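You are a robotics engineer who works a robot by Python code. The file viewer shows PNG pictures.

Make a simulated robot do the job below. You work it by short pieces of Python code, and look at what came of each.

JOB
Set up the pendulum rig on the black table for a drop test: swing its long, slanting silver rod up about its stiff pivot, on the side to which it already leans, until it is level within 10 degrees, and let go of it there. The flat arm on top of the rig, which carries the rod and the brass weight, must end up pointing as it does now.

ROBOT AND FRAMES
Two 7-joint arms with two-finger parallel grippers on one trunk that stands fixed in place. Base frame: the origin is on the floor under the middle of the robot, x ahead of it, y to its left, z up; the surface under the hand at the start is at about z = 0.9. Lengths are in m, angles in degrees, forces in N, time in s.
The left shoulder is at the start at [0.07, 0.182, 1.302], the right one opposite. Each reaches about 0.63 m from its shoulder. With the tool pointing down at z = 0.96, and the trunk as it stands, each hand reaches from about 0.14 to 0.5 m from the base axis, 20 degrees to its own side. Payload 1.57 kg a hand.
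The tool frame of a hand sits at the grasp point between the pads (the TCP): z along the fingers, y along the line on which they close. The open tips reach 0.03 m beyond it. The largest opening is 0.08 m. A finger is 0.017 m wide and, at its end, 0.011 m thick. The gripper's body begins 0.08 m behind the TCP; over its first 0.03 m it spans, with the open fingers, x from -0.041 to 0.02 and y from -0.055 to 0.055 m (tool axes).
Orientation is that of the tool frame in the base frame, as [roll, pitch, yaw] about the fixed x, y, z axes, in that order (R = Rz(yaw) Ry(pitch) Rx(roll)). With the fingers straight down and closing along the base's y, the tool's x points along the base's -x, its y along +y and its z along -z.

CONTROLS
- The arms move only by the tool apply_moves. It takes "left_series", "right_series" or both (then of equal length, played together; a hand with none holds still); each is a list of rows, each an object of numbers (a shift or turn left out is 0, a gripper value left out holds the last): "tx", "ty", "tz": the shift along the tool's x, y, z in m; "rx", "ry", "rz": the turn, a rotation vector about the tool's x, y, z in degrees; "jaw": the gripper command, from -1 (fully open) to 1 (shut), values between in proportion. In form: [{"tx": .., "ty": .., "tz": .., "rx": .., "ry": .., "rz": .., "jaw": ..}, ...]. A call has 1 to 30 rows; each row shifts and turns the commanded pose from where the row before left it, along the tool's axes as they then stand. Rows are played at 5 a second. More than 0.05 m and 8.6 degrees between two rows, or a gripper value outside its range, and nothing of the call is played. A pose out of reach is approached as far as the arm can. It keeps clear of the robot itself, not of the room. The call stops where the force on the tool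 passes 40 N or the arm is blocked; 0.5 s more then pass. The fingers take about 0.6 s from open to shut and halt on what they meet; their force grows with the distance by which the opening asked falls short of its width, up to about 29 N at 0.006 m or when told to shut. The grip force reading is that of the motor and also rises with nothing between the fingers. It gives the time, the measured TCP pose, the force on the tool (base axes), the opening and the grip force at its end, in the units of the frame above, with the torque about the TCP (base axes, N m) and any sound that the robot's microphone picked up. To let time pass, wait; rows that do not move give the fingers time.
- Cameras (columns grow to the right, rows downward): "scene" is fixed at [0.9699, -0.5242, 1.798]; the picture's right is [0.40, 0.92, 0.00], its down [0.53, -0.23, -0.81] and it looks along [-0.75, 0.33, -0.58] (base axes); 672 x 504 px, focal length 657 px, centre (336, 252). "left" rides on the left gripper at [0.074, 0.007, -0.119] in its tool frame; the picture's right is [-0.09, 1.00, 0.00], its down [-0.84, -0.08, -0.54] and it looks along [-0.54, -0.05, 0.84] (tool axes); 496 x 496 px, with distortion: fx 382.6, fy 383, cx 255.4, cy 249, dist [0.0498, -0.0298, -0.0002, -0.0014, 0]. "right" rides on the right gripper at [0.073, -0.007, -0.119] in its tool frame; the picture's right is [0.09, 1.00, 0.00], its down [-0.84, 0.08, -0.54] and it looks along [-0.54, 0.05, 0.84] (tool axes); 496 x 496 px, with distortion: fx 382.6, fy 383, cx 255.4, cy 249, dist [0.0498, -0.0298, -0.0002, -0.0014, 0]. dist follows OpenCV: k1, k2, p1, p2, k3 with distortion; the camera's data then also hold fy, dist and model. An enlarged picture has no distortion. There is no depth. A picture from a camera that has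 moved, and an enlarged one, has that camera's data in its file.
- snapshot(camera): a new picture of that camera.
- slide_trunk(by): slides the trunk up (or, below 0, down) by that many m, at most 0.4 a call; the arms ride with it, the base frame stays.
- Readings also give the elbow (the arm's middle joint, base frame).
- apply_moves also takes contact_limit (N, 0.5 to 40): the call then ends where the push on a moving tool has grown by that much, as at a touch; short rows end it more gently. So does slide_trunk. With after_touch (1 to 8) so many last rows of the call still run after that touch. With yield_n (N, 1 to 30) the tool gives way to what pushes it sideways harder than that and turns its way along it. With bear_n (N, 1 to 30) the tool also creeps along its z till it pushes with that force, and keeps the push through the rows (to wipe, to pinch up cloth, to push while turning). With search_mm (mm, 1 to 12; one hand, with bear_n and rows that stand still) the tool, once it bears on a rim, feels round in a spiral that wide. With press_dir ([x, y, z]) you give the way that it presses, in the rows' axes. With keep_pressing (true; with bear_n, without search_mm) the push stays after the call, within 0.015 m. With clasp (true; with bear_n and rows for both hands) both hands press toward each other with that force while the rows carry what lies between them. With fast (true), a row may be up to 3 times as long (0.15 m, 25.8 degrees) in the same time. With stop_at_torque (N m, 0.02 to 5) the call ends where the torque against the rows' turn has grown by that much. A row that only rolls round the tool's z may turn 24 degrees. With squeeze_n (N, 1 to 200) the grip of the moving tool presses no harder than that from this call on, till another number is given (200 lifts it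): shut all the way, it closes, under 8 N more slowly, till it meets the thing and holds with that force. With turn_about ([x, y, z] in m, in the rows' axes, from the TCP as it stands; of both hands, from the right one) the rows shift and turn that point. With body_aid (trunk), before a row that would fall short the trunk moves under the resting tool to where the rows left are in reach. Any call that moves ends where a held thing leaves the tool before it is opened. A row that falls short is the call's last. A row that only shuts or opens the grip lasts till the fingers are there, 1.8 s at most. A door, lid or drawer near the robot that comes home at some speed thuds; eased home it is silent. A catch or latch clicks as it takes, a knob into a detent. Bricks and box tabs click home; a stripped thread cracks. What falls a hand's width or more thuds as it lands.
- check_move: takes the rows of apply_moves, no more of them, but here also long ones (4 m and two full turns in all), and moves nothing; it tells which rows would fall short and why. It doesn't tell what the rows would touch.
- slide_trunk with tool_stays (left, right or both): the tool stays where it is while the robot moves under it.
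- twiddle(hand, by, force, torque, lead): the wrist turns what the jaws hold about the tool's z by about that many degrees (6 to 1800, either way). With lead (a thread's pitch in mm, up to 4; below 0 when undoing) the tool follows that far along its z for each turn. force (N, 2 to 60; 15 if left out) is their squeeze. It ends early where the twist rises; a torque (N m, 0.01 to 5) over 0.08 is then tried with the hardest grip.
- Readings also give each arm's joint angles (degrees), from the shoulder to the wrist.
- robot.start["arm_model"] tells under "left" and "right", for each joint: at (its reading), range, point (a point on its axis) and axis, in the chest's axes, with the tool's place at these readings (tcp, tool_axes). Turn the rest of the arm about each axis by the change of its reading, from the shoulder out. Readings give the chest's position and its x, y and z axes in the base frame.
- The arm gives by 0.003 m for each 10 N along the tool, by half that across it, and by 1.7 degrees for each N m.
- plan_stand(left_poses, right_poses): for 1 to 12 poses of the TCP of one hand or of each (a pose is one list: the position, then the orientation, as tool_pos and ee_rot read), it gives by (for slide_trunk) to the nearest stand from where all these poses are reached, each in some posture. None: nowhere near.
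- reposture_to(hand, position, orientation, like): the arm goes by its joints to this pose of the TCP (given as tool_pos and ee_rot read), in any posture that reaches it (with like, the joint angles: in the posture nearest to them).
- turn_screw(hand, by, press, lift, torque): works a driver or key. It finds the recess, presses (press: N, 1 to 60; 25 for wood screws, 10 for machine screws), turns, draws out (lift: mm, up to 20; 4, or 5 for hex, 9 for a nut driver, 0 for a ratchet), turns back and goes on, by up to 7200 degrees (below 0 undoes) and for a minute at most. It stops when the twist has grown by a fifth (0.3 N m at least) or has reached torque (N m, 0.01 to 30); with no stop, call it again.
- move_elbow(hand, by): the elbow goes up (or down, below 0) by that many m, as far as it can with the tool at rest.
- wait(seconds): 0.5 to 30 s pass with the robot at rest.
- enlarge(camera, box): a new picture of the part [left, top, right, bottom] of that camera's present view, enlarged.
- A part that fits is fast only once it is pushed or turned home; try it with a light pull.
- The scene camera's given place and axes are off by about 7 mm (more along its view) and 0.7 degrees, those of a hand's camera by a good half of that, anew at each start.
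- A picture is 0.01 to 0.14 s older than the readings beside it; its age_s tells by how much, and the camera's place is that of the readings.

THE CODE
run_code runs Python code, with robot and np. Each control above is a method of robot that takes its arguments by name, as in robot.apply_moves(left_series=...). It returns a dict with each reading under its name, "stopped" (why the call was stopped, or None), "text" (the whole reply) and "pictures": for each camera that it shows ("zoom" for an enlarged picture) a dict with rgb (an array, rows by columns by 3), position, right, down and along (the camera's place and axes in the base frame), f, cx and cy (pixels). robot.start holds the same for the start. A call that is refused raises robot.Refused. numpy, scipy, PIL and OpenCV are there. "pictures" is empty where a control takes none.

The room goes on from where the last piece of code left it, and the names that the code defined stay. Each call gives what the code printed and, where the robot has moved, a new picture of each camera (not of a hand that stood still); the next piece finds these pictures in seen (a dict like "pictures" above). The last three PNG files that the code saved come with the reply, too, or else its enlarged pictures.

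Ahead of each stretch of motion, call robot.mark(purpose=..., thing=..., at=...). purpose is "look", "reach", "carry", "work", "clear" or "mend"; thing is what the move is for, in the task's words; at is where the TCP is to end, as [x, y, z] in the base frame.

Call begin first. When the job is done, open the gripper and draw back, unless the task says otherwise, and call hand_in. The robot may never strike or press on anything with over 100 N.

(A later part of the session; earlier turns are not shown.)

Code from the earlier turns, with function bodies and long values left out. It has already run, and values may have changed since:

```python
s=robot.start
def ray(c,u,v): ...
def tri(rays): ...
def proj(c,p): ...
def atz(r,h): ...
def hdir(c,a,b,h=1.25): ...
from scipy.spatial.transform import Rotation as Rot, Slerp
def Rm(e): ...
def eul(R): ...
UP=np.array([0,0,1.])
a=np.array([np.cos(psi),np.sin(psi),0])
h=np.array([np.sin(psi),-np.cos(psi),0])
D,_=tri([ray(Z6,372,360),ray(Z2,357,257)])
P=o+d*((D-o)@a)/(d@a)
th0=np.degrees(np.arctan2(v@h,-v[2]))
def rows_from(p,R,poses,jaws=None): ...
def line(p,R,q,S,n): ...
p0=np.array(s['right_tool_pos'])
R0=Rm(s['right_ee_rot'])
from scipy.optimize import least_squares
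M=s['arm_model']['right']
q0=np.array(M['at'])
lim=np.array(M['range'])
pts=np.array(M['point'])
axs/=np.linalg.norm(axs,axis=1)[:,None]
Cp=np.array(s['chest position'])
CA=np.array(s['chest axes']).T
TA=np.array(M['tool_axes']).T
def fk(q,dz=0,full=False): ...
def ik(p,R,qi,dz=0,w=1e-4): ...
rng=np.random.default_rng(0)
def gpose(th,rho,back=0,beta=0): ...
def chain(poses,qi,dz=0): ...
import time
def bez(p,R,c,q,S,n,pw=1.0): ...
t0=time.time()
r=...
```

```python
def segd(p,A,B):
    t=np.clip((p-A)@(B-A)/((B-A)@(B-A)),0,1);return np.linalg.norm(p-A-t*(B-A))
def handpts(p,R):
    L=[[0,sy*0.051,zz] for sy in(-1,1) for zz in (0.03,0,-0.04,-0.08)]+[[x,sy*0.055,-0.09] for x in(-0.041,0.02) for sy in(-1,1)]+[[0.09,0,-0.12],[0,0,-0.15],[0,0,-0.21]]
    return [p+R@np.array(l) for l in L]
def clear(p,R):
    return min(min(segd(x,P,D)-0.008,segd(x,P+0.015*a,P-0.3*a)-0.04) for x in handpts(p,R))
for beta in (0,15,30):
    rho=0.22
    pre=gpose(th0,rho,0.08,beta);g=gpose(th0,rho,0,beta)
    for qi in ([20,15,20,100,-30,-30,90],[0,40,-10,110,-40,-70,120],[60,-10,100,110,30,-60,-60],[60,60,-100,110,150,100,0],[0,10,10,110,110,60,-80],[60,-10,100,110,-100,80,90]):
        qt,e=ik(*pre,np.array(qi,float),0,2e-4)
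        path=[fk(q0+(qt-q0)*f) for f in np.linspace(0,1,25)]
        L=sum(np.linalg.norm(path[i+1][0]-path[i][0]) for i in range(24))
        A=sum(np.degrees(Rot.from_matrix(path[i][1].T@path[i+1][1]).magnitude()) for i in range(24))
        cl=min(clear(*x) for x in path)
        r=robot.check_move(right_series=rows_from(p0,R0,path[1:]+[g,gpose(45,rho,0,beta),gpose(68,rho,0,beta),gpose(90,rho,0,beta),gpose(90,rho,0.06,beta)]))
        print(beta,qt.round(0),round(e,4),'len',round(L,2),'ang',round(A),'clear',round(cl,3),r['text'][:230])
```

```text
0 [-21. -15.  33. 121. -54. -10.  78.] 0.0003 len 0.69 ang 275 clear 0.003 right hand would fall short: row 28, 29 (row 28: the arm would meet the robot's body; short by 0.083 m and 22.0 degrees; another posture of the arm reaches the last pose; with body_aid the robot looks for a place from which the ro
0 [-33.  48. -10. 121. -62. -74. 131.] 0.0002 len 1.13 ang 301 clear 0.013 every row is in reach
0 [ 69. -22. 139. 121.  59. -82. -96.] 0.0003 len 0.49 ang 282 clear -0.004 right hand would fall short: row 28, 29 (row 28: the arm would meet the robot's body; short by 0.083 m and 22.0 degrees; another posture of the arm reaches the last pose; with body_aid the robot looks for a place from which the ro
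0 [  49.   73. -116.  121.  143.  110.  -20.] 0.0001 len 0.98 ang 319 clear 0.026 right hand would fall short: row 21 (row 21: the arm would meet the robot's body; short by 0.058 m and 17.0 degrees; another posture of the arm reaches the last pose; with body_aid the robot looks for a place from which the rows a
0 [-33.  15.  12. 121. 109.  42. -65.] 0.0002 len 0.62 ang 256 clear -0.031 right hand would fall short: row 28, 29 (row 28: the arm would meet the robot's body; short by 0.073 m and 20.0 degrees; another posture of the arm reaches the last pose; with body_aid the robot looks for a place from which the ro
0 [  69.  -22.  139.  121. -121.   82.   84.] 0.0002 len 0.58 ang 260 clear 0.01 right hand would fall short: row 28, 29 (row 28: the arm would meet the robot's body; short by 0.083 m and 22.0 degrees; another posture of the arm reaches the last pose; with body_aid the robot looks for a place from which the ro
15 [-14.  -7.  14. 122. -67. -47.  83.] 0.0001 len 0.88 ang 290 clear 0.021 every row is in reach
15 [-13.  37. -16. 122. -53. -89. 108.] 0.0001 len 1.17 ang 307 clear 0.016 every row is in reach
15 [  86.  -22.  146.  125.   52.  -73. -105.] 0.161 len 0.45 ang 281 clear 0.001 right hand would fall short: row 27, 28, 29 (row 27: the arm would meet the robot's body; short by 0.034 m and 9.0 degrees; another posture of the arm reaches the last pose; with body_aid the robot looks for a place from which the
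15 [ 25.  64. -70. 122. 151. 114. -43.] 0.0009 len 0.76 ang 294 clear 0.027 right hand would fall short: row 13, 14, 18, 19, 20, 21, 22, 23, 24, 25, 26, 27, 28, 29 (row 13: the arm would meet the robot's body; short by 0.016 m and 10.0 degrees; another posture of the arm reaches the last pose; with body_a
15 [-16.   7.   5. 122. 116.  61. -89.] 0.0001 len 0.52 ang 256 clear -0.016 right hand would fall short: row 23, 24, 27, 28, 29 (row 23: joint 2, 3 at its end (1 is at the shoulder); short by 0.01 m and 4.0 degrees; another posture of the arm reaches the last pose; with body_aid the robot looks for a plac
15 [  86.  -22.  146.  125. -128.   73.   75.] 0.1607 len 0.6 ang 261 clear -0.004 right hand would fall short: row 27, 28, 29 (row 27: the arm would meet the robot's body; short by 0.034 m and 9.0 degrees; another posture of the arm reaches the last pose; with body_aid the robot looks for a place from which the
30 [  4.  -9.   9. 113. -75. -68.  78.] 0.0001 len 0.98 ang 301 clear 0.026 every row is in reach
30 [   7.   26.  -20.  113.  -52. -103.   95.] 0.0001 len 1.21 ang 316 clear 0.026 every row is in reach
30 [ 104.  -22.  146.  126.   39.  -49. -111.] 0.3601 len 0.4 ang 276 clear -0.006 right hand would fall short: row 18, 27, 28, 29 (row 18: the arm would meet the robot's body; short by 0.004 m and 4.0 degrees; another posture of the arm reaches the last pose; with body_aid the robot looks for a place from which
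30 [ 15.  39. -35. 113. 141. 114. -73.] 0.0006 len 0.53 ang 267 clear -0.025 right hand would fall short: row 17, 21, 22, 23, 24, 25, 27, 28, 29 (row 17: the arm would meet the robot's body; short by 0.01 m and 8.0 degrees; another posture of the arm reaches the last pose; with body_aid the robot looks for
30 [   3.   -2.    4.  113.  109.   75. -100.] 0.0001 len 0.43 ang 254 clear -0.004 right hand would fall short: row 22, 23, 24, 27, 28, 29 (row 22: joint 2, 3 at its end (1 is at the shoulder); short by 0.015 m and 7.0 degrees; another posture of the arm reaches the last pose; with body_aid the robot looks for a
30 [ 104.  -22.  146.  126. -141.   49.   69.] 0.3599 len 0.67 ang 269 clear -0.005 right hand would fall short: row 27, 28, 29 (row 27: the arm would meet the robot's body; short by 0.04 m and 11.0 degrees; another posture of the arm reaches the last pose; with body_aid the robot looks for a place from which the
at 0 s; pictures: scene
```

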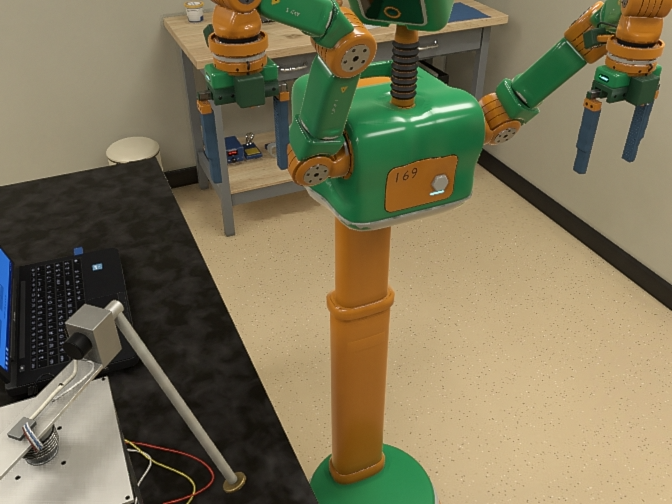

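```python
def rod(ax,ang):
    K=np.array([[0,-ax[2],ax[1]],[ax[2],0,-ax[0]],[-ax[1],ax[0],0]])
    return np.eye(3)+np.sin(ang)[:,None,None]*K+(1-np.cos(ang))[:,None,None]*(K@K)
def fkv(Q):
    n=len(Q);R=np.tile(np.eye(3),(n,1,1));t=np.zeros((n,3));J=[]
    for i in range(7):
        J.append(R@pts[i]+t)
        Ri=rod(axs[i],np.radians(Q[:,i]-q0[i]))
        t=t+np.einsum('nij,nj->ni',R,pts[i]-Ri@pts[i]);R=R@Ri
    return (R@np.array(M['tcp'])+t)@CA.T+Cp,CA@R@TA,np.array(J)@CA.T+Cp
HL=np.array([[0,sy*0.051,zz] for sy in(-1,1) for zz in (0.03,-0.03)]+[[x,sy*0.055,-0.09] for x in(-0.041,0.02) for sy in(-1,1)]+[[0.09,0,-0.12],[0,0,0.03]])
def segv(X,A,B):
    t=np.clip((X-A)@(B-A)/((B-A)@(B-A)),0,1);return np.linalg.norm(X-A-t[...,None]*(B-A),axis=-1)
def clearv(p,R):
    X=p[:,None,:]+np.einsum('nij,kj->nki',R,HL)
    return np.minimum(segv(X,P,D)-0.008,segv(X,P+0.015*a,P-0.3*a)-0.04).min(1)
def opt(qt,pre,N=20,wj=0.5,q2min=-14):
    Qi=np.array([q0+(qt-q0)*f for f in np.linspace(0,1,N+1)[1:]])
    need=np.r_[np.full(N-3,0.075),0.06,0.05,0.03]
    def f(x):
        Q=np.vstack([q0,x.reshape(N,7)]);p,R,J=fkv(Q)
        dR=Rot.from_matrix(np.einsum('nji,njk->nik',R[:-1],R[1:])).as_rotvec()
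        dq=np.radians(np.diff(Q,axis=0))
        return np.r_[(np.diff(p,axis=0)/0.15).ravel(),dR.ravel(),wj*dq.ravel(),
          (np.diff(p,2,axis=0)/0.07).ravel(),(np.diff(dq,axis=0)*1.0).ravel(),
          (p[-1]-pre[0])*300,30*Rot.from_matrix(pre[1].T@R[-1]).as_rotvec(),
          30*np.maximum(0,need-clearv(p,R)[1:]),0.1*np.maximum(0,q2min-Q[1:,1]),0.02*np.maximum(0,5-Q[-1,1])]
    lo=np.tile(lim[:,0]+3,N);hi=np.tile(lim[:,1]-3,N)
    r=least_squares(f,np.clip(Qi.ravel(),lo+.1,hi-.1),bounds=(lo,hi),max_nfev=60,x_scale=30)
    return np.vstack([q0,r.x.reshape(N,7)])
res={}
for beta in (15,25):
  for qi in ([20,15,20,100,-30,-30,90],):
    for wj in (0.25,0.6):
        rho=0.22;pre=gpose(th0,rho,0.085,beta);g=gpose(th0,rho,0,beta)
        qt,e=ik(*pre,np.array(qi,float),0,2e-4)
        Q=opt(qt,pre,wj=wj);p,R,J=fkv(Q);path=list(zip(p,R));path[-1]=pre
        L=np.linalg.norm(np.diff(p,axis=0),axis=1).sum();A=sum(np.degrees(Rot.from_matrix(R[i].T@R[i+1]).magnitude()) for i in range(len(R)-1))
        r=robot.check_move(right_series=rows_from(p0,R0,path[1:]+[g]+[gpose(t,rho,0,beta) for t in np.linspace(th0,90,9)[1:]]+[gpose(90,rho,0.06,beta)]))
        print(beta,wj,'len',round(L,2),'ang',round(A),r['text'][:260]);res[beta,wj]=Q
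        for i in range(0,len(Q),2): print('   ',Q[i].round(0),p[i].round(3),R[i][:,2].round(2))
```

```text
15 0.25 len 0.35 ang 280 right hand would fall short: row 19, 20, 26, 27, 28, 29, 30 (row 19: joint 2, 3 at its end (1 is at the shoulder); short by 0.007 m and 3.0 degrees; another posture of the arm reaches the last pose; with body_aid the robot looks for a place from which the rows
    [160. -13.  97.  74.  24. 115. 108.] [ 0.207 -0.317  1.401] [ 0. -0. -1.]
    [135. -14.  88.  73.  20. 111.  94.] [ 0.215 -0.343  1.36 ] [-0.43 -0.14 -0.89]
    [104. -14.  75.  71.  20. 110.  81.] [ 0.222 -0.357  1.324] [-0.8  -0.26 -0.54]
    [ 73. -14.  60.  72.  22. 107.  69.] [ 0.228 -0.366  1.292] [-0.92 -0.39 -0.04]
    [ 43. -14.  48.  77.  22. 100.  61.] [ 0.234 -0.372  1.261] [-0.74 -0.5   0.44]
    [ 15. -14.  39.  86.  21.  86.  56.] [ 0.241 -0.377  1.233] [-0.32 -0.57  0.75]
    [ -9. -14.  37.  99.  15.  66.  56.] [ 0.253 -0.384  1.208] [ 0.2  -0.57  0.8 ]
    [-27. -14.  40. 114.   4.  39.  62.] [ 0.268 -0.389  1.183] [ 0.63 -0.53  0.57]
    [-34. -14.  39. 130. -15.   9.  72.] [ 0.287 -0.389  1.157] [ 0.8  -0.55  0.23]
    [-30. -10.  26. 136. -42. -23.  80.] [ 0.313 -0.389  1.13 ] [ 0.73 -0.68 -0.02]
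    [-16.   2.   7. 123. -66. -57.  89.] [ 0.341 -0.387  1.102] [ 0.54 -0.84 -0.11]
15 0.6 len 0.37 ang 290 right hand would fall short: row 18, 19, 20, 26, 27, 28, 29, 30 (row 18: joint 2, 3 at its end (1 is at the shoulder); short by 0.021 m and 9.0 degrees; another posture of the arm reaches the last pose; with body_aid the robot looks for a place from which the 
    [160. -13.  97.  74.  24. 115. 108.] [ 0.207 -0.317  1.401] [ 0. -0. -1.]
    [137. -14.  90.  69.  17. 111. 100.] [ 0.217 -0.348  1.376] [-0.44 -0.21 -0.87]
    [109. -14.  79.  65.  12. 110.  92.] [ 0.229 -0.362  1.357] [-0.81 -0.34 -0.47]
    [ 82. -14.  67.  65.   7. 106.  86.] [ 0.244 -0.366  1.342] [-0.91 -0.41  0.08]
    [ 55. -14.  57.  72.   1.  97.  80.] [ 0.262 -0.362  1.327] [-0.7  -0.4   0.59]
    [ 29. -14.  49.  85.  -5.  82.  77.] [ 0.283 -0.355  1.308] [-0.27 -0.35  0.9 ]
    [  7. -14.  44. 101. -11.  62.  76.] [ 0.305 -0.349  1.283] [ 0.22 -0.31  0.93]
    [-12. -14.  40. 118. -20.  38.  78.] [ 0.324 -0.344  1.251] [ 0.62 -0.32  0.71]
    [-24. -14.  32. 133. -34.  10.  81.] [ 0.337 -0.343  1.211] [ 0.82 -0.43  0.39]
    [-25. -11.  20. 136. -52. -20.  83.] [ 0.342 -0.358  1.16 ] [ 0.77 -0.63  0.09]
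    [-16.  -2.  10. 123. -67. -53.  86.] [ 0.341 -0.387  1.102] [ 0.54 -0.84 -0.11]
25 0.25 len 0.34 ang 293 right hand would fall short: row 18, 19, 20, 21, 25, 26, 27, 28, 29, 30 (row 18: joint 2, 3 at its end (1 is at the shoulder); short by 0.02 m and 11.0 degrees; another posture of the arm reaches the last pose; with body_aid the robot looks for a place from wh
    [160. -13.  97.  74.  24. 115. 108.] [ 0.207 -0.317  1.401] [ 0. -0. -1.]
    [134. -14.  87.  73.  21. 112.  94.] [ 0.215 -0.343  1.362] [-0.43 -0.15 -0.89]
    [103. -14.  72.  70.  21. 112.  80.] [ 0.224 -0.354  1.331] [-0.81 -0.28 -0.52]
    [ 70. -14.  55.  71.  22. 109.  69.] [ 0.234 -0.357  1.303] [-0.92 -0.4   0.  ]
    [ 40. -14.  41.  78.  21. 100.  60.] [ 0.245 -0.356  1.276] [-0.7  -0.5   0.51]
    [ 12. -14.  33.  89.  18.  84.  55.] [ 0.258 -0.356  1.249] [-0.24 -0.54  0.81]
    [-12. -14.  32. 104.  12.  61.  57.] [ 0.274 -0.36   1.224] [ 0.3  -0.51  0.81]
    [-29. -14.  35. 122.  -0.  31.  64.] [ 0.291 -0.362  1.197] [ 0.71 -0.46  0.53]
    [-34. -14.  31. 138. -22.  -2.  73.] [ 0.308 -0.363  1.168] [ 0.83 -0.54  0.16]
    [-24. -10.  17. 139. -49. -38.  78.] [ 0.328 -0.37   1.137] [ 0.69 -0.72 -0.08]
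    [ -4.   2.   1. 118. -68. -74.  83.] [ 0.353 -0.381  1.108] [ 0.39 -0.9  -0.18]
25 0.6 len 0.41 ang 294 right hand would fall short: row 16, 17, 18, 19, 20, 21, 25, 26, 27, 28, 29, 30 (row 16: joint 2, 3 at its end (1 is at the shoulder); short by 0.005 m and 3.0 degrees; another posture of the arm reaches the last pose; with body_aid the robot looks for a place
    [160. -13.  97.  74.  24. 115. 108.] [ 0.207 -0.317  1.401] [ 0. -0. -1.]
    [136. -14.  89.  67.  17. 111.  99.] [ 0.223 -0.351  1.382] [-0.44 -0.26 -0.86]
    [109. -14.  78.  61.  12. 109.  92.] [ 0.242 -0.37   1.369] [-0.79 -0.43 -0.44]
    [ 83. -14.  66.  62.   6. 102.  85.] [ 0.264 -0.377  1.359] [-0.85 -0.51  0.13]
    [ 57. -14.  55.  71.  -0.  90.  81.] [ 0.29  -0.375  1.348] [-0.6  -0.49  0.63]
    [ 33. -14.  48.  86.  -7.  71.  79.] [ 0.317 -0.37   1.331] [-0.16 -0.43  0.89]
    [ 12. -14.  42. 104. -15.  47.  79.] [ 0.342 -0.363  1.305] [ 0.3  -0.38  0.87]
    [ -4. -14.  36. 122. -27.  20.  80.] [ 0.362 -0.355  1.271] [ 0.65 -0.42  0.64]
    [-12. -14.  24. 134. -43. -10.  81.] [ 0.372 -0.348  1.228] [ 0.76 -0.56  0.32]
    [-12. -10.  11. 134. -59. -41.  81.] [ 0.368 -0.356  1.172] [ 0.67 -0.74  0.02]
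    [ -4.  -1.   3. 118. -70. -70.  82.] [ 0.353 -0.381  1.108] [ 0.39 -0.9  -0.18]
at 0 s; pictures: scene
```

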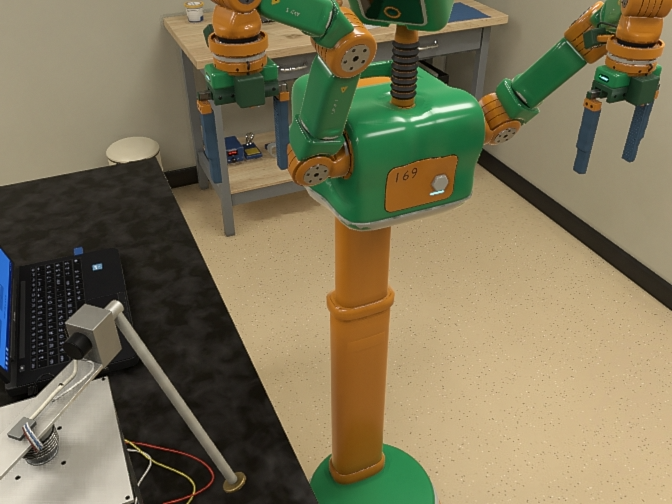

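```python
def gpose(th,rho,back=0,beta=0,sg=-1):
    t=np.radians(th);u=np.sin(t)*h-np.cos(t)*UP;tt=np.cos(t)*h+np.sin(t)*UP
    b=np.radians(beta);zz=-a*np.cos(b)-tt*np.sin(b)
    R=np.column_stack([sg*u,np.cross(zz,sg*u),zz])
    return P+rho*u-back*zz,R
res={}
for beta in (0,15,30):
  for qi in ([-10,10,10,120,-60,-50,-100],[-10,10,10,120,120,50,80],[0,50,-30,120,130,90,140]):
        wj=0.5
        rho=0.22;pre=gpose(th0,rho,0.085,beta);g=gpose(th0,rho,0,beta)
        qt,e=ik(*pre,np.array(qi,float),0,2e-4)
        Q=opt(qt,pre,wj=wj,q2min=-10);p,R,J=fkv(Q);path=list(zip(p,R));path[-1]=pre
        L=np.linalg.norm(np.diff(p,axis=0),axis=1).sum();A=sum(np.degrees(Rot.from_matrix(R[i].T@R[i+1]).magnitude()) for i in range(len(R)-1))
        r=robot.check_move(right_series=rows_from(p0,R0,path[1:]+[g]+[gpose(t,rho,0,beta) for t in np.linspace(th0,90,9)[1:]]+[gpose(90,rho,0.06,beta)]))
        print(beta,qi,'len',round(L,2),'ang',round(A),r['text'][:260]);res[beta,qi[4]]=Q
        for i in range(0,len(Q),4): print('   ',Q[i].round(0),p[i].round(3),R[i][:,2].round(2))
```

```text
0 [-10, 10, 10, 120, -60, -50, -100] len 0.43 ang 311 right hand would fall short: row 19, 27, 28, 29, 30 (row 19: the arm would meet the robot's body; short by 0.021 m and 9.0 degrees; another posture of the arm reaches the last pose; with body_aid the robot looks for a place from which the rows are in reach)
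    [160. -13.  97.  74.  24. 115. 108.] [ 0.207 -0.317  1.401] [ 0. -0. -1.]
    [121.  -5.  92.  84.   2. 112.  68.] [ 0.141 -0.339  1.328] [-0.83  0.19 -0.53]
    [ 56.   0.  88.  89.  -9. 112.  22.] [ 0.132 -0.33   1.304] [-0.69  0.37  0.62]
    [  3.  -3.  81.  95. -25.  99. -24.] [ 0.188 -0.341  1.261] [0.33 0.25 0.91]
    [-30. -10.  61. 118. -42.  51. -56.] [ 0.262 -0.371  1.182] [ 0.91 -0.15  0.39]
    [-28.  -3.  22. 122. -72. -24. -76.] [ 0.325 -0.399  1.093] [ 0.72 -0.69 -0.  ]
0 [-10, 10, 10, 120, 120, 50, 80] len 0.35 ang 147 right hand would fall short: row 7, 10, 11, 12, 13, 14, 15, 16, 17, 18, 19, 20, 21, 22, 23, 24, 25, 26, 27, 28, 29, 30 (row 7: the arm would meet the robot's body; short by 0.009 m and 3.0 degrees; another posture of the arm reaches the last pose; with body_ai
    [160. -13.  97.  74.  24. 115. 108.] [ 0.207 -0.317  1.401] [ 0. -0. -1.]
    [121. -10.  67.  88.  46. 108.  82.] [ 0.226 -0.367  1.318] [-0.18 -0.12 -0.98]
    [ 73. -10.  36. 108.  71. 112.  70.] [ 0.241 -0.379  1.245] [-0.34 -0.47 -0.81]
    [ 29. -10.  11. 125.  91. 106.  78.] [ 0.265 -0.38   1.189] [-0.18 -0.86 -0.48]
    [ -9.  -1.  -1. 131. 103.  81.  97.] [ 0.295 -0.379  1.142] [ 0.26 -0.96 -0.13]
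    [-35.  22.   7. 122. 109.  49. 119.] [ 0.325 -0.399  1.093] [ 0.72 -0.69 -0.  ]
0 [0, 50, -30, 120, 130, 90, 140] len 0.35 ang 147 right hand would fall short: row 7, 10, 11, 12, 13, 14, 15, 16, 17, 18, 19, 20, 21, 22, 23, 24, 25, 26, 27, 28, 29, 30 (row 7: the arm would meet the robot's body; short by 0.009 m and 3.0 degrees; another posture of the arm reaches the last pose; with body_ai
    [160. -13.  97.  74.  24. 115. 108.] [ 0.207 -0.317  1.401] [ 0. -0. -1.]
    [121. -10.  66.  88.  46. 108.  82.] [ 0.226 -0.367  1.317] [-0.18 -0.12 -0.98]
    [ 73. -10.  36. 108.  72. 112.  70.] [ 0.241 -0.379  1.245] [-0.33 -0.48 -0.81]
    [ 29.  -9.  10. 125.  92. 107.  79.] [ 0.266 -0.379  1.188] [-0.18 -0.86 -0.47]
    [-10.   5.  -4. 130. 105.  87. 100.] [ 0.295 -0.379  1.141] [ 0.27 -0.96 -0.12]
    [-36.  33.  -0. 122. 112.  61. 124.] [ 0.325 -0.399  1.093] [ 0.72 -0.69 -0.  ]
15 [-10, 10, 10, 120, -60, -50, -100] len 0.39 ang 343 right hand would fall short: row 16, 19, 20, 26, 27, 28, 29, 30 (row 16: the arm would meet the robot's body; short by 0.006 m and 4.0 degrees; another posture of the arm reaches the last pose; with body_aid the robot looks for a place from which the rows are 
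    [160. -13.  97.  74.  24. 115. 108.] [ 0.207 -0.317  1.401] [ 0. -0. -1.]
    [113. -10.  91.  79.   3. 112.  69.] [ 0.171 -0.344  1.329] [-0.9   0.01 -0.43]
    [ 48. -10.  77.  83. -10. 111.  24.] [ 0.184 -0.326  1.296] [-0.66  0.12  0.74]
    [ -4.  -8.  65.  99. -26.  86. -23.] [ 0.238 -0.328  1.25 ] [0.42 0.13 0.9 ]
    [-36. -10.  43. 129. -40.  26. -59.] [ 0.298 -0.349  1.178] [ 0.91 -0.27  0.31]
    [-16.  -0.   8. 123. -67. -54. -92.] [ 0.341 -0.387  1.102] [ 0.54 -0.84 -0.11]
15 [-10, 10, 10, 120, 120, 50, 80] len 0.35 ang 131 right hand would fall short: row 8, 11, 12, 13, 14, 15, 16, 17, 18, 19, 20, 21, 22, 23, 24, 25, 26, 27, 28, 29, 30 (row 8: the arm would meet the robot's body; short by 0.007 m and 3.0 degrees; another posture of the arm reaches the last pose; with body_aid th
    [160. -13.  97.  74.  24. 115. 108.] [ 0.207 -0.317  1.401] [ 0. -0. -1.]
    [125. -10.  70.  87.  43. 108.  81.] [ 0.223 -0.364  1.323] [-0.17 -0.1  -0.98]
    [ 81. -10.  41. 105.  67. 111.  64.] [ 0.236 -0.378  1.256] [-0.33 -0.4  -0.86]
    [ 41. -10.  16. 121.  88. 111.  66.] [ 0.263 -0.377  1.202] [-0.24 -0.77 -0.59]
    [  7.  -6.  -0. 129. 103.  93.  79.] [ 0.302 -0.369  1.156] [ 0.13 -0.95 -0.3 ]
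    [-17.  11.   1. 123. 116.  66.  93.] [ 0.341 -0.387  1.102] [ 0.54 -0.84 -0.11]
15 [0, 50, -30, 120, 130, 90, 140] len 0.35 ang 135 right hand would fall short: row 7, 10, 11, 12, 13, 14, 15, 16, 17, 18, 19, 20, 21, 22, 23, 24, 25, 26, 27, 28, 29, 30 (row 7: the arm would meet the robot's body; short by 0.007 m and 3.0 degrees; another posture of the arm reaches the last pose; with body_ai
    [160. -13.  97.  74.  24. 115. 108.] [ 0.207 -0.317  1.401] [ 0. -0. -1.]
    [121. -10.  66.  86.  45. 109.  83.] [ 0.224 -0.367  1.325] [-0.21 -0.14 -0.97]
    [ 75. -10.  35. 105.  67. 112.  70.] [ 0.236 -0.377  1.259] [-0.38 -0.48 -0.79]
    [ 35.  -8.  10. 121.  87. 112.  75.] [ 0.261 -0.373  1.202] [-0.26 -0.83 -0.5 ]
    [  5.   7.  -8. 126. 106. 104.  89.] [ 0.302 -0.371  1.154] [ 0.12 -0.97 -0.22]
    [-15.  32. -13. 123. 123.  85. 105.] [ 0.341 -0.387  1.102] [ 0.54 -0.84 -0.11]
30 [-10, 10, 10, 120, -60, -50, -100] len 0.4 ang 360 right hand would fall short: row 15, 16, 17, 18, 19, 20, 21, 26, 27, 28, 29, 30 (row 15: the arm would meet the robot's body; short by 0.012 m and 8.0 degrees; another posture of the arm reaches the last pose; with body_aid the robot looks for a place from whi
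    [160. -13.  97.  74.  24. 115. 108.] [ 0.207 -0.317  1.401] [ 0. -0. -1.]
    [111. -10.  90.  75.   2. 112.  66.] [ 0.18  -0.351  1.335] [-0.92 -0.05 -0.39]
    [ 47. -10.  73.  81. -13. 108.  18.] [ 0.208 -0.333  1.307] [-0.61  0.05  0.79]
    [ -5.  -9.  56. 106. -27.  72. -28.] [ 0.275 -0.329  1.263] [0.48 0.03 0.88]
    [-30. -10.  28. 136. -45.   2. -64.] [ 0.336 -0.34   1.192] [ 0.86 -0.43  0.27]
    [  3.   0.   0. 113. -70. -79. -99.] [ 0.36  -0.379  1.111] [ 0.31 -0.93 -0.21]
30 [-10, 10, 10, 120, 120, 50, 80] len 0.36 ang 120 right hand would fall short: row 9, 12, 13, 14, 15, 16, 17, 18, 19, 20, 21, 22, 23, 24, 25, 26, 27, 28, 29, 30 (row 9: the arm would meet the robot's body; short by 0.016 m and 6.0 degrees; another posture of the arm reaches the last pose; with body_aid the ro
    [160. -13.  97.  74.  24. 115. 108.] [ 0.207 -0.317  1.401] [ 0. -0. -1.]
    [127. -10.  71.  85.  41. 108.  81.] [ 0.222 -0.363  1.327] [-0.18 -0.09 -0.98]
    [ 85. -10.  44. 101.  63. 111.  63.] [ 0.233 -0.376  1.264] [-0.36 -0.36 -0.86]
    [ 48. -10.  20. 114.  83. 112.  62.] [ 0.261 -0.377  1.211] [-0.33 -0.71 -0.62]
    [ 21.  -8.   2. 119.  97. 103.  72.] [ 0.31  -0.362  1.167] [-0.02 -0.92 -0.38]
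    [  3.   5.  -3. 113. 112.  83.  83.] [ 0.36  -0.379  1.111] [ 0.31 -0.93 -0.21]
30 [0, 50, -30, 120, 130, 90, 140] len 0.39 ang 127 right hand would fall short: row 6, 9, 10, 11, 12, 13, 14, 15, 16, 17, 18, 19, 20, 21, 22, 23, 24, 25, 26, 27, 28, 29, 30 (row 6: the arm would meet the robot's body; short by 0.005 m and 4.0 degrees; another posture of the arm reaches the last pose; with body
    [160. -13.  97.  74.  24. 115. 108.] [ 0.207 -0.317  1.401] [ 0. -0. -1.]
    [129. -10.  65.  72.  45. 111.  89.] [ 0.244 -0.374  1.377] [-0.14 -0.28 -0.95]
    [ 91. -10.  27.  85.  66. 112.  77.] [ 0.281 -0.375  1.359] [-0.28 -0.67 -0.68]
    [ 56.  -4.  -0. 102.  84. 112.  75.] [ 0.321 -0.363  1.306] [-0.18 -0.92 -0.34]
    [ 27.  13. -15. 113. 106. 112.  84.] [ 0.349 -0.371  1.218] [ 0.07 -0.99 -0.14]
    [ 11.  33. -27. 113. 133. 110. 100.] [ 0.36  -0.379  1.111] [ 0.31 -0.93 -0.21]
at 0 s; pictures: scene
```

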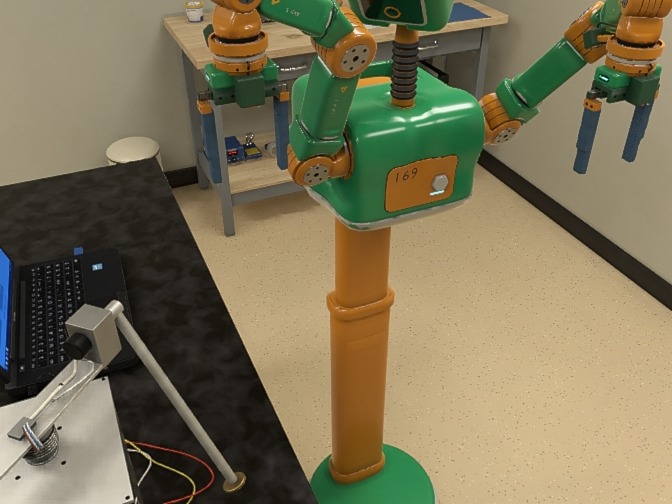

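```python
def ik2(p,R,qi,q2):
    def f(q):
        pp,S=fk(q)
        return np.r_[(pp-p)*10,Rot.from_matrix(R.T@S).as_rotvec(),0.01*(q[1]-q2)]
    r=least_squares(f,qi,bounds=(lim[:,0]+1,lim[:,1]-1));return r.x,np.linalg.norm(r.fun[:6])
def chain(poses,qi):
    out=[]
    for p,R in poses:
        for k in range(6):
            pp,S=fk(qi);e=np.r_[p-pp,Rot.from_matrix(R@S.T).as_rotvec()]
            Jm=np.zeros((6,7))
            for j in range(7):
                dq=qi.copy();dq[j]+=0.01;p2,S2=fk(dq);Jm[:,j]=np.r_[p2-pp,Rot.from_matrix(S2@S.T).as_rotvec()]/0.01
            qi=qi+np.linalg.pinv(Jm)@e
        out.append(qi)
    return out
for beta in (10,20):
 for rho in (0.20,):
  for back in (0.09,0.12):
   for q2 in (10,30):
    pre=gpose(th0,rho,back,beta)
    qt,e=ik2(*pre,np.array([-17,11,1,123,116,66,93.]),q2)
    Q=np.array([q0+(qt-q0)*f for f in np.linspace(0,1,21)]);p,R,J=fkv(Q)
    print(beta,rho,back,qt.round(0),round(e,4),'clear',clearv(p,R)[::2].round(3))
    print('    ',p[::4].round(2).tolist())
    ch=chain([gpose(th0,rho,b,beta) for b in (0.06,0.03,0)]+[gpose(t,rho,0,beta) for t in np.linspace(th0,90,9)[1:]]+[gpose(90,rho,0.03,beta),gpose(90,rho,0.07,beta)],qt)
    print('    ',ch[2].round(0),ch[-3].round(0),ch[-1].round(0))
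```

```text
10 0.2 0.09 [-25.  10.   8. 130. 119.  57.  92.] 0.0 clear [ 0.156  0.111  0.082  0.042  0.022  0.014  0.008  0.018 -0.023  0.025
  0.052]
     [[0.21, -0.32, 1.4], [0.24, -0.37, 1.29], [0.2, -0.44, 1.23], [0.2, -0.5, 1.24], [0.27, -0.49, 1.24], [0.33, -0.39, 1.12]]
     [-10.  21.  15. 110. 131.  50.  93.] [ 40.   3.  13. 120. 147.  80.  96.] [ 38.  -2.   3. 137. 137.  93.  91.]
10 0.2 0.09 [-26.  30.  -3. 130. 122.  75. 104.] 0.0 clear [0.156 0.118 0.079 0.054 0.056 0.059 0.048 0.036 0.006 0.021 0.052]
     [[0.21, -0.32, 1.4], [0.23, -0.37, 1.29], [0.18, -0.44, 1.24], [0.16, -0.5, 1.28], [0.26, -0.49, 1.28], [0.33, -0.39, 1.12]]
     [-13.  38.   3. 110. 134.  63. 108.] [ 38.  17.   4. 120. 153.  87. 109.] [ 38.  13.  -4. 137. 144. 104. 104.]
10 0.2 0.12 [-30.  10.   1. 135. 113.  62.  95.] 0.0 clear [ 0.156  0.116  0.084  0.05   0.038  0.033  0.028  0.038 -0.013  0.048
  0.082]
     [[0.21, -0.32, 1.4], [0.23, -0.37, 1.29], [0.19, -0.44, 1.24], [0.18, -0.48, 1.26], [0.26, -0.47, 1.25], [0.31, -0.37, 1.12]]
     [-11.  24.  13. 110. 131.  52.  95.] [ 39.   6.  11. 120. 148.  81.  98.] [ 38.   0.   2. 137. 138.  95.  93.]
10 0.2 0.12 [-28.  30. -10. 135. 117.  81. 104.] 0.0 clear [0.156 0.123 0.084 0.066 0.072 0.075 0.065 0.058 0.019 0.047 0.082]
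     [[0.21, -0.32, 1.4], [0.22, -0.37, 1.29], [0.17, -0.43, 1.25], [0.16, -0.48, 1.29], [0.25, -0.47, 1.28], [0.31, -0.37, 1.12]]
     [-13.  41.   1. 110. 135.  65. 110.] [ 38.  19.   3. 120. 154.  88. 111.] [ 38.  15.  -5. 137. 146. 105. 106.]
20 0.2 0.09 [-11.  10.  -0. 127. 118.  75.  84.] 0.0 clear [ 0.156  0.118  0.097  0.061  0.04   0.029  0.025  0.017 -0.024  0.028
  0.052]
     [[0.21, -0.32, 1.4], [0.24, -0.36, 1.31], [0.22, -0.43, 1.25], [0.21, -0.48, 1.25], [0.28, -0.47, 1.24], [0.34, -0.39, 1.12]]
     [ -2.  20.  10. 108. 131.  64.  88.] [ 50.   3.  15. 115. 147.  92.  91.] [ 53.  -1.   5. 130. 137. 108.  84.]
20 0.2 0.09 [ -9.  30. -13. 127. 126.  93.  95.] 0.0 clear [ 0.156  0.123  0.096  0.071  0.066  0.065  0.059  0.052 -0.007  0.026
  0.052]
     [[0.21, -0.32, 1.4], [0.23, -0.36, 1.31], [0.2, -0.43, 1.26], [0.19, -0.48, 1.28], [0.28, -0.48, 1.28], [0.34, -0.39, 1.12]]
     [ -3.  38.  -4. 108. 138.  77. 102.] [ 48.  17.   5. 115. 156.  99. 104.] [ 52.  14.  -3. 130. 149. 118.  99.]
20 0.2 0.12 [-13.  10.  -8. 132. 113.  81.  85.] 0.0 clear [ 0.156  0.123  0.101  0.07   0.055  0.048  0.045  0.036 -0.008  0.053
  0.082]
     [[0.21, -0.32, 1.4], [0.23, -0.36, 1.31], [0.2, -0.42, 1.26], [0.2, -0.46, 1.26], [0.27, -0.45, 1.25], [0.32, -0.36, 1.13]]
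     [ -2.  23.   8. 108. 132.  66.  91.] [ 49.   5.  13. 115. 148.  93.  93.] [ 52.   1.   4. 130. 139. 110.  87.]
20 0.2 0.12 [ -8.  30. -21. 132. 121. 101.  94.] 0.0 clear [0.156 0.129 0.103 0.084 0.083 0.084 0.08  0.063 0.011 0.054 0.082]
     [[0.21, -0.32, 1.4], [0.22, -0.36, 1.31], [0.19, -0.42, 1.27], [0.19, -0.46, 1.29], [0.27, -0.45, 1.28], [0.32, -0.36, 1.13]]
     [ -3.  41.  -7. 108. 140.  80. 105.] [ 47.  19.   3. 115. 159. 100. 106.] [ 52.  17.  -5. 130. 151. 120. 102.]
at 0 s; pictures: none, as the robot has not moved
```

```python
CAMP=np.array([0.073,-0.007,-0.119]);CR=np.array([[0.09,1,0],[-0.84,0.08,-0.54],[-0.54,0.05,0.84]])
def camuv(p,R,X):
    q=CR@(R.T@(X-p)-CAMP);return np.array([255+383*q[0]/q[2],249+383*q[1]/q[2]])
beta=15;rho=0.20
pre=gpose(th0,rho,0.085,beta)
qt,e=ik2(*pre,np.array([-17,11,1,123,116,66,93.]),22)
print(qt.round(0))
def lin(qa,qb,n): return np.array([qa+(qb-qa)*f for f in np.linspace(0,1,n+1)])
def optm(q1max,wv):
    def f(qm):
        Q=np.vstack([lin(q0,qm,16),lin(qm,qt,8)[1:]]);p,R,J=fkv(Q);c=clearv(p,R)
        dR=Rot.from_matrix(np.einsum('nji,njk->nik',R[:-1],R[1:])).as_rotvec()
        uv=camuv(p[16],R[16],P)
        return np.r_[(np.diff(p,axis=0)/0.15).ravel(),dR.ravel(),0.3*np.radians(np.diff(Q,axis=0)).ravel(),
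            40*np.maximum(0,0.09-c[:17]),0.05*max(0,qm[0]-q1max),0.05*max(0,12-qm[1]),0.05*max(0,qm[2]-5),wv*0.004*max(0,50-uv[1]),wv*0.004*max(0,abs(uv[0]-255)-150)]
    r=least_squares(f,q0*0.3+qt*0.7,bounds=(lim[:,0]+5,lim[:,1]-5),x_scale=30);return r.x
mids={}
for q1max in (60,40,20):
  for wv in (0,1):
    qm=optm(q1max,wv);Q=lin(q0,qm,12);p,R,J=fkv(Q);mids[q1max,wv]=qm
    print(q1max,wv,qm.round(0),'tcp',p[-1].round(3),'z',R[-1][:,2].round(2),'x',R[-1][:,0].round(2),'elbow',J[3][-1].round(3),'uv',camuv(p[-1],R[-1],P).round(0))
    print('   ',clearv(p,R).round(3),p[::3].round(2).tolist())
    L2=line(p[-1],R[-1],*pre,8)
    ch=chain(L2+[gpose(th0,rho,b,beta) for b in (0.06,0.03,0)]+[gpose(t,rho,0,beta) for t in np.linspace(th0,90,9)[1:]]+[gpose(90,rho,0.03,beta),gpose(90,rho,0.07,beta)],qm)
    print('   ',ch[3].round(0),ch[7].round(0),ch[10].round(0),ch[-3].round(0),ch[-1].round(0))
```

```text
[-18.  22.  -2. 129. 122.  76.  94.]
60 0 [ 29.   9.  -4. 111.  69.  98.  83.] tcp [ 0.263 -0.379  1.318] z [-0.38 -0.88  0.27] x [-0.62  0.46  0.63] elbow [ 0.194 -0.214  1.124] uv [196. 306.]
    [0.156 0.14  0.132 0.127 0.116 0.111 0.11  0.109 0.109 0.111 0.117 0.099
 0.089] [[0.21, -0.32, 1.4], [0.2, -0.36, 1.33], [0.17, -0.39, 1.31], [0.19, -0.41, 1.33], [0.26, -0.38, 1.32]]
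    [  3.   8.  -6. 125.  91.  89.  86.] [-18.  17.   1. 129. 121.  72.  91.] [ -7.  26.   8. 109. 133.  61.  95.] [ 44.   8.  11. 118. 150.  89.  97.] [ 45.   3.   2. 134. 140. 105.  91.]
60 1 [ 29.   9.  -4. 111.  69.  98.  83.] tcp [ 0.263 -0.379  1.318] z [-0.38 -0.88  0.27] x [-0.62  0.46  0.63] elbow [ 0.194 -0.214  1.124] uv [196. 306.]
    [0.156 0.14  0.132 0.127 0.116 0.111 0.11  0.109 0.109 0.111 0.117 0.099
 0.089] [[0.21, -0.32, 1.4], [0.2, -0.36, 1.33], [0.17, -0.39, 1.31], [0.19, -0.41, 1.33], [0.26, -0.38, 1.32]]
    [  3.   8.  -6. 125.  91.  89.  86.] [-18.  17.   1. 129. 121.  72.  91.] [ -7.  26.   8. 109. 133.  61.  95.] [ 44.   8.  11. 118. 150.  89.  97.] [ 45.   3.   2. 134. 140. 105.  91.]
40 0 [ 33.   9.  -1. 111.  69.  98.  81.] tcp [ 0.254 -0.389  1.33 ] z [-0.43 -0.87  0.22] x [-0.63  0.47  0.62] elbow [ 0.207 -0.216  1.134] uv [192. 333.]
    [0.156 0.139 0.131 0.127 0.115 0.11  0.108 0.108 0.108 0.108 0.112 0.103
 0.089] [[0.21, -0.32, 1.4], [0.2, -0.36, 1.33], [0.17, -0.4, 1.31], [0.18, -0.41, 1.33], [0.25, -0.39, 1.33]]
    [  5.   6.  -3. 126.  91.  88.  84.] [-18.  16.   2. 129. 121.  70.  90.] [ -7.  25.   9. 109. 132.  60.  94.] [ 44.   6.  11. 118. 149.  88.  96.] [ 45.   2.   2. 134. 139. 104.  90.]
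40 1 [ 33.   9.  -1. 111.  69.  98.  81.] tcp [ 0.254 -0.389  1.33 ] z [-0.43 -0.87  0.22] x [-0.63  0.47  0.62] elbow [ 0.207 -0.216  1.134] uv [192. 333.]
    [0.156 0.139 0.131 0.127 0.115 0.11  0.108 0.108 0.108 0.108 0.112 0.103
 0.089] [[0.21, -0.32, 1.4], [0.2, -0.36, 1.33], [0.17, -0.4, 1.31], [0.18, -0.41, 1.33], [0.25, -0.39, 1.33]]
    [  5.   6.  -3. 126.  91.  88.  84.] [-18.  16.   2. 129. 121.  70.  90.] [ -7.  25.   9. 109. 132.  60.  94.] [ 44.   6.  11. 118. 149.  88.  96.] [ 45.   2.   2. 134. 139. 104.  90.]
20 0 [ 20.   9. -13. 116.  71. 110.  83.] tcp [ 0.255 -0.356  1.264] z [-0.31 -0.93  0.18] x [-0.64  0.35  0.69] elbow [ 0.165 -0.212  1.106] uv [137. 228.]
    [0.156 0.143 0.14  0.128 0.119 0.115 0.114 0.114 0.114 0.117 0.109 0.092
 0.09 ] [[0.21, -0.32, 1.4], [0.2, -0.35, 1.33], [0.18, -0.37, 1.31], [0.2, -0.38, 1.31], [0.25, -0.36, 1.26]]
    [  0.  14. -13. 125.  95. 100.  90.] [-17.  27.  -5. 129. 124.  81.  97.] [ -8.  35.   2. 109. 136.  68. 102.] [ 43.  14.   6. 118. 154.  92. 104.] [ 45.  11.  -2. 134. 145. 110.  98.]
20 1 [ 20.   9. -13. 116.  71. 110.  83.] tcp [ 0.255 -0.356  1.264] z [-0.31 -0.93  0.18] x [-0.64  0.35  0.69] elbow [ 0.165 -0.212  1.106] uv [137. 228.]
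    [0.156 0.143 0.14  0.128 0.119 0.115 0.114 0.114 0.114 0.117 0.109 0.092
 0.09 ] [[0.21, -0.32, 1.4], [0.2, -0.35, 1.33], [0.18, -0.37, 1.31], [0.2, -0.38, 1.31], [0.25, -0.36, 1.26]]
    [  0.  14. -13. 125.  95. 100.  90.] [-17.  27.  -5. 129. 124.  81.  97.] [ -8.  35.   2. 109. 136.  68. 102.] [ 43.  14.   6. 118. 154.  92. 104.] [ 45.  11.  -2. 134. 145. 110.  98.]
at 0 s; pictures: none, as the robot has not moved
```

```python
def optm(wv,vmax):
    def f(qm):
        Q=np.vstack([lin(q0,qm,16),lin(qm,qt,8)[1:]]);p,R,J=fkv(Q);c=clearv(p,R)
        dR=Rot.from_matrix(np.einsum('nji,njk->nik',R[:-1],R[1:])).as_rotvec()
        uv=camuv(p[16],R[16],P)
        return np.r_[(np.diff(p,axis=0)/0.15).ravel(),dR.ravel(),0.3*np.radians(np.diff(Q,axis=0)).ravel(),
            40*np.maximum(0,0.095-c[:17]),0.05*max(0,12-qm[1]),0.05*max(0,qm[2]-5),wv*max(0,uv[1]-vmax),wv*max(0,abs(uv[0]-225)-20)]
    r=least_squares(f,mids[20,0],bounds=(lim[:,0]+5,lim[:,1]-5),x_scale=30);return r.x
for vmax in (230,170,110):
    qm=optm(0.01,vmax);Q=lin(q0,qm,12);p,R,J=fkv(Q);mids[vmax]=qm
    print(vmax,qm.round(0),'tcp',p[-1].round(3),'z',R[-1][:,2].round(2),'x',R[-1][:,0].round(2),'elbow',J[3][-1].round(3),'uv',camuv(p[-1],R[-1],P).round(0),camuv(p[-1],R[-1],(P+D)/2).round(0))
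    print('   ',clearv(p,R).round(3),p[::3].round(2).tolist())
    L2=line(p[-1],R[-1],*pre,8)
    ch=chain(L2+[gpose(th0,rho,b,beta) for b in (0.06,0.03,0)]+[gpose(t,rho,0,beta) for t in np.linspace(th0,90,9)[1:]]+[gpose(90,rho,0.03,beta),gpose(90,rho,0.07,beta)],qm)
    print('   ',ch[3].round(0),ch[7].round(0),ch[10].round(0),ch[-3].round(0),ch[-1].round(0),[round(clear(*x),3) for x in L2])
```

```text
230 [ 32.   9. -15. 110.  74. 110.  83.] tcp [ 0.284 -0.354  1.297] z [-0.29 -0.94  0.15] x [-0.71  0.32  0.62] elbow [ 0.204 -0.212  1.131] uv [204. 230.] [291. 394.]
    [0.156 0.143 0.138 0.138 0.131 0.129 0.129 0.13  0.132 0.123 0.108 0.096
 0.097] [[0.21, -0.32, 1.4], [0.2, -0.35, 1.34], [0.19, -0.38, 1.33], [0.21, -0.39, 1.33], [0.28, -0.35, 1.3]]
    [  6.  15. -14. 125.  97. 101.  89.] [-17.  29.  -6. 129. 125.  82.  98.] [ -8.  36.   1. 109. 136.  69. 103.] [ 43.  15.   6. 118. 154.  93. 105.] [ 45.  12.  -3. 134. 146. 111.  99.] [np.float64(0.088), np.float64(0.085), np.float64(0.088), np.float64(0.098), np.float64(0.091), np.float64(0.082), np.float64(0.075), np.float64(0.067)]
170 [ 24.   9. -20. 115.  77. 110.  81.] tcp [ 0.29  -0.339  1.271] z [-0.14 -0.98  0.16] x [-0.68  0.21  0.7 ] elbow [ 0.178 -0.209  1.113] uv [205. 172.] [268. 339.]
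    [0.156 0.143 0.139 0.136 0.129 0.127 0.128 0.13  0.132 0.116 0.1   0.093
 0.108] [[0.21, -0.32, 1.4], [0.2, -0.35, 1.34], [0.18, -0.38, 1.32], [0.22, -0.38, 1.33], [0.29, -0.34, 1.27]]
    [  3.  17. -17. 126.  99. 101.  89.] [-17.  31.  -7. 129. 125.  84.  99.] [ -8.  38.  -0. 109. 137.  70. 105.] [ 43.  17.   5. 118. 155.  93. 106.] [ 45.  14.  -4. 134. 147. 112. 101.] [np.float64(0.103), np.float64(0.103), np.float64(0.107), np.float64(0.104), np.float64(0.094), np.float64(0.084), np.float64(0.075), np.float64(0.067)]
110 [ 17.   9. -24. 125.  80. 110.  80.] tcp [ 0.286 -0.328  1.25 ] z [ 0.01 -0.99  0.1 ] x [-0.68  0.06  0.73] elbow [ 0.153 -0.206  1.1  ] uv [204. 114.] [258. 285.]
    [0.156 0.144 0.142 0.132 0.127 0.127 0.129 0.132 0.132 0.115 0.098 0.096
 0.121] [[0.21, -0.32, 1.4], [0.2, -0.35, 1.33], [0.18, -0.38, 1.31], [0.21, -0.38, 1.32], [0.29, -0.33, 1.25]]
    [ -1.  20. -19. 131. 103. 102.  90.] [-17.  33.  -9. 129. 126.  85. 101.] [ -8.  40.  -2. 109. 137.  72. 106.] [ 43.  18.   4. 118. 156.  94. 107.] [ 45.  15.  -4. 134. 148. 113. 102.] [np.float64(0.118), np.float64(0.118), np.float64(0.119), np.float64(0.108), np.float64(0.097), np.float64(0.086), np.float64(0.076), np.float64(0.067)]
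at 0 s; pictures: none, as the robot has not moved
```

```python
qm=mids[170];pm,Rmid=fk(qm)
robot.mark(purpose='reach',thing='long slanting silver rod',at=[float(x) for x in gpose(th0,rho,0,beta)[0]])
r=robot.reposture_to(hand='right',position=[float(x) for x in pm],orientation=[float(x) for x in eul(Rmid)],like=[float(x) for x in qm])
print(r['text'])
```

```text
Traceback (most recent call last):
  File "code14", line 4, in <module>
    r=robot.reposture_to(hand='right',position=[float(x) for x in pm],orientation=[float(x) for x in eul(Rmid)],like=[float(x) for x in qm])
Refused: it found no way there; nothing moved
at 0 s; pictures: scene
```

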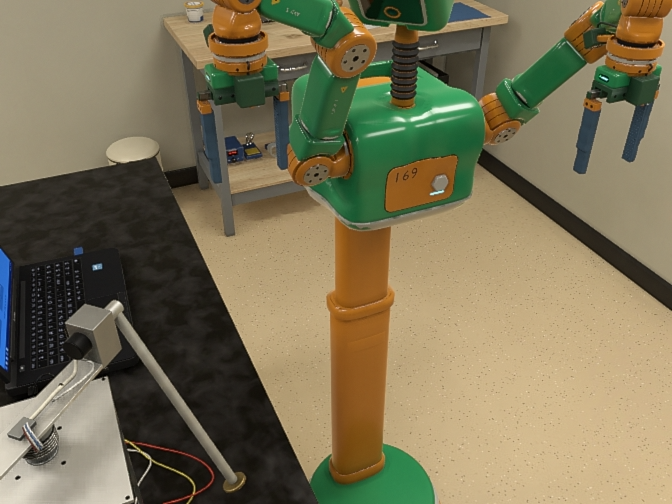

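```python
def pl(p,R): return [float(x) for x in np.r_[p,eul(R)]]
for k in (170,230,110,(60,0),(20,0)):
    p,R=fk(mids[k]);print(k,robot.plan_stand(right_poses=[pl(p,R)])['text'])
for b in (0,15,30):
    print(b,robot.plan_stand(right_poses=[pl(*gpose(th0,rho,0.085,b)),pl(*gpose(th0,rho,0,b)),pl(*gpose(60,rho,0,b)),pl(*gpose(90,rho,0,b)),pl(*gpose(90,rho,0.06,b))])['text'])
Q=lin(q0,qm,24);p,R,J=fkv(Q)
print(robot.check_move(right_series=rows_from(p0,R0,list(zip(p,R))[1:]))['text'])
for i in range(0,25,3): print(Q[i].round(0),J[3][i].round(3),J[5][i].round(3),p[i].round(3))
```

```text
170 by: 0.0
230 by: 0.0
110 by: 0.0
(60, 0) by: 0.0
(20, 0) by: 0.0
0 by: 0.0
15 by: 0.0
30 by: 0.0
every row is in reach
[160. -13.  97.  74.  24. 115. 108.] [ 0.146 -0.153  1.506] [ 0.207 -0.316  1.611] [ 0.207 -0.317  1.401]
[143. -11.  82.  79.  30. 114. 104.] [ 0.198 -0.164  1.479] [ 0.234 -0.341  1.571] [ 0.207 -0.335  1.363]
[126.  -8.  68.  84.  37. 114. 101.] [ 0.242 -0.173  1.439] [ 0.251 -0.349  1.54 ] [ 0.199 -0.352  1.336]
[109.  -5.  53.  89.  43. 113.  98.] [ 0.273 -0.181  1.387] [ 0.269 -0.339  1.514] [ 0.189 -0.367  1.322]
[ 92.  -2.  38.  95.  50. 113.  94.] [ 0.288 -0.188  1.328] [ 0.293 -0.314  1.488] [ 0.184 -0.379  1.32 ]
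[ 75.   1.  24. 100.  57. 112.  91.] [ 0.286 -0.194  1.266] [ 0.321 -0.275  1.449] [ 0.192 -0.385  1.325]
[ 58.   3.   9. 105.  63. 111.  88.] [ 0.267 -0.199  1.206] [ 0.344 -0.229  1.392] [ 0.216 -0.382  1.326]
[ 41.   6.  -5. 110.  70. 111.  85.] [ 0.23  -0.204  1.153] [ 0.347 -0.18   1.317] [ 0.252 -0.368  1.312]
[ 24.   9. -20. 115.  77. 110.  81.] [ 0.178 -0.209  1.113] [ 0.32  -0.134  1.237] [ 0.29  -0.339  1.271]
at 0 s; pictures: scene
```

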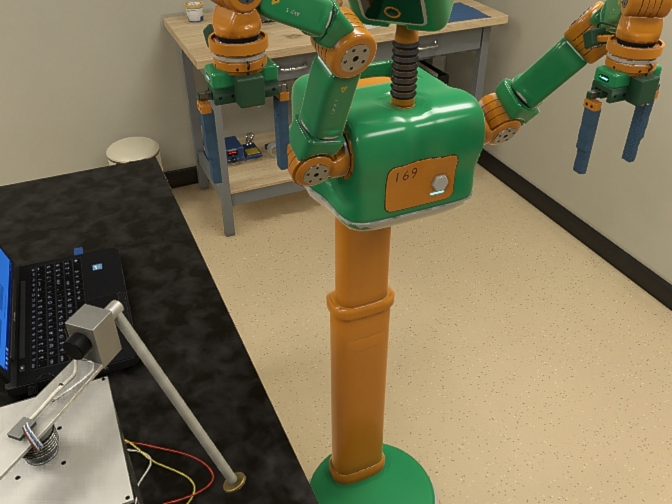

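```python
def fullcheck(qm,beta,rho,n1=14):
    pre=gpose(th0,rho,0.085,beta)
    p,R,J=fkv(lin(q0,qm,n1));A=list(zip(p,R))[1:]
    B=line(*A[-1],*pre,5)
    C=[gpose(th0,rho,0,beta)]+[gpose(t,rho,0,beta) for t in np.linspace(th0,92,9)[1:]]+[gpose(90,rho,0.07,beta)]
    return robot.check_move(right_series=rows_from(p0,R0,A+B+C))['text'][:250]
for k in (170,110,230):
    for b in (0,10,20,30):
        print(k,b,fullcheck(mids[k],b,0.20))
```

```text
170 0 every row is in reach
170 10 every row is in reach
170 20 every row is in reach
170 30 every row is in reach
110 0 every row is in reach
110 10 every row is in reach
110 20 every row is in reach
110 30 every row is in reach
230 0 right hand would fall short: row 8 (row 8: the arm would meet the robot's body; short by 0.003 m and 4.0 degrees; another posture of the arm reaches the last pose; with body_aid the robot looks for a place from which the rows are in reach)
230 10 right hand would fall short: row 8 (row 8: the arm would meet the robot's body; short by 0.003 m and 4.0 degrees; another posture of the arm reaches the last pose; with body_aid the robot looks for a place from which the rows are in reach)
230 20 right hand would fall short: row 8 (row 8: the arm would meet the robot's body; short by 0.003 m and 4.0 degrees; another posture of the arm reaches the last pose; with body_aid the robot looks for a place from which the rows are in reach)
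230 30 right hand would fall short: row 8 (row 8: the arm would meet the robot's body; short by 0.003 m and 4.0 degrees; another posture of the arm reaches the last pose; with body_aid the robot looks for a place from which the rows are in reach)
at 0 s; pictures: scene
```

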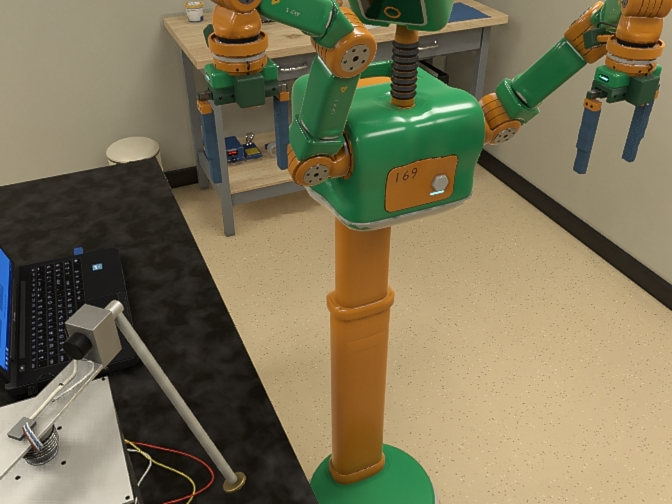

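```python
qm=mids[170];beta=10;rho=0.20
def pathA(n,k):
    p,R,J=fkv(lin(q0,qm,n));f=np.linspace(0,1,n+1)[:,None]
    p=p+(p0-p[0])*(1-f)
    st=p[0]+(p[-1]-p[0])*f
    return list(zip(p*(1-k)+st*k,R))[1:]
best=None
for k in (0.6,0.4,0.2,0.0):
    A=pathA(14,k);pre=gpose(th0,rho,0.085,beta)
    C=line(*A[-1],*pre,5)+[gpose(th0,rho,0,beta)]+[gpose(t,rho,0,beta) for t in np.linspace(th0,92,9)[1:]]+[gpose(90,rho,0.07,beta)]
    t1=robot.check_move(right_series=rows_from(p0,R0,A+C))['text']
    t2=robot.check_move(right_series=rows_from(p0,R0,pathA(20,k)))['text']
    print(k,t1[:120],'|',t2[:120],min(clear(*x) for x in A))
    if t1.startswith('every') and t2.startswith('every'): best=k;break
rows=rows_from(p0,R0,pathA(20,best))
mx=lambda rows:(max(np.linalg.norm([w['tx'],w['ty'],w['tz']]) for w in rows),max(np.linalg.norm([w['rx'],w['ry'],w['rz']]) for w in rows))
print(best,mx(rows))
if mx(rows)[1]>8.5:
    rows=rows_from(p0,R0,pathA(24,best));print(mx(rows))
robot.mark(purpose='reach',thing='long slanting silver rod',at=[float(x) for x in gpose(th0,rho,0,beta)[0]])
r=robot.apply_moves(right_series=rows);print(r['text'])
```

```text
0.6 every row is in reach | right hand would fall short: row 10 (row 10: the arm would meet the robot's body; short by 0.005 m and 6.0 degrees; anot 0.10001081139392337
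0.4 every row is in reach | right hand would fall short: row 10 (row 10: the arm would meet the robot's body; short by 0.003 m and 6.0 degrees; anot 0.09762987189577402
0.2 right hand would fall short: row 7 (row 7: the arm would meet the robot's body; short by 0.002 m and 4.0 degrees; anothe | right hand would fall short: row 10 (row 10: the arm would meet the robot's body; short by 0.002 m and 3.0 degrees; anot 0.09547712894935637
0.0 right hand would fall short: row 8 (row 8: the arm would meet the robot's body; short by 0.005 m and 10.0 degrees; anoth | right hand would fall short: row 11 (row 11: the arm would meet the robot's body; short by 0.004 m and 7.0 degrees; anot 0.09356361704493069
Traceback (most recent call last):
  File "code17", line 16, in <module>
    rows=rows_from(p0,R0,pathA(20,best))
                         ~~~~~^^^^^^^^^
  File "code17", line 7, in pathA
    return list(zip(p*(1-k)+st*k,R))[1:]
                       ~^~
TypeError: unsupported operand type(s) for -: 'int' and 'NoneType'
at 0 s; pictures: scene
```

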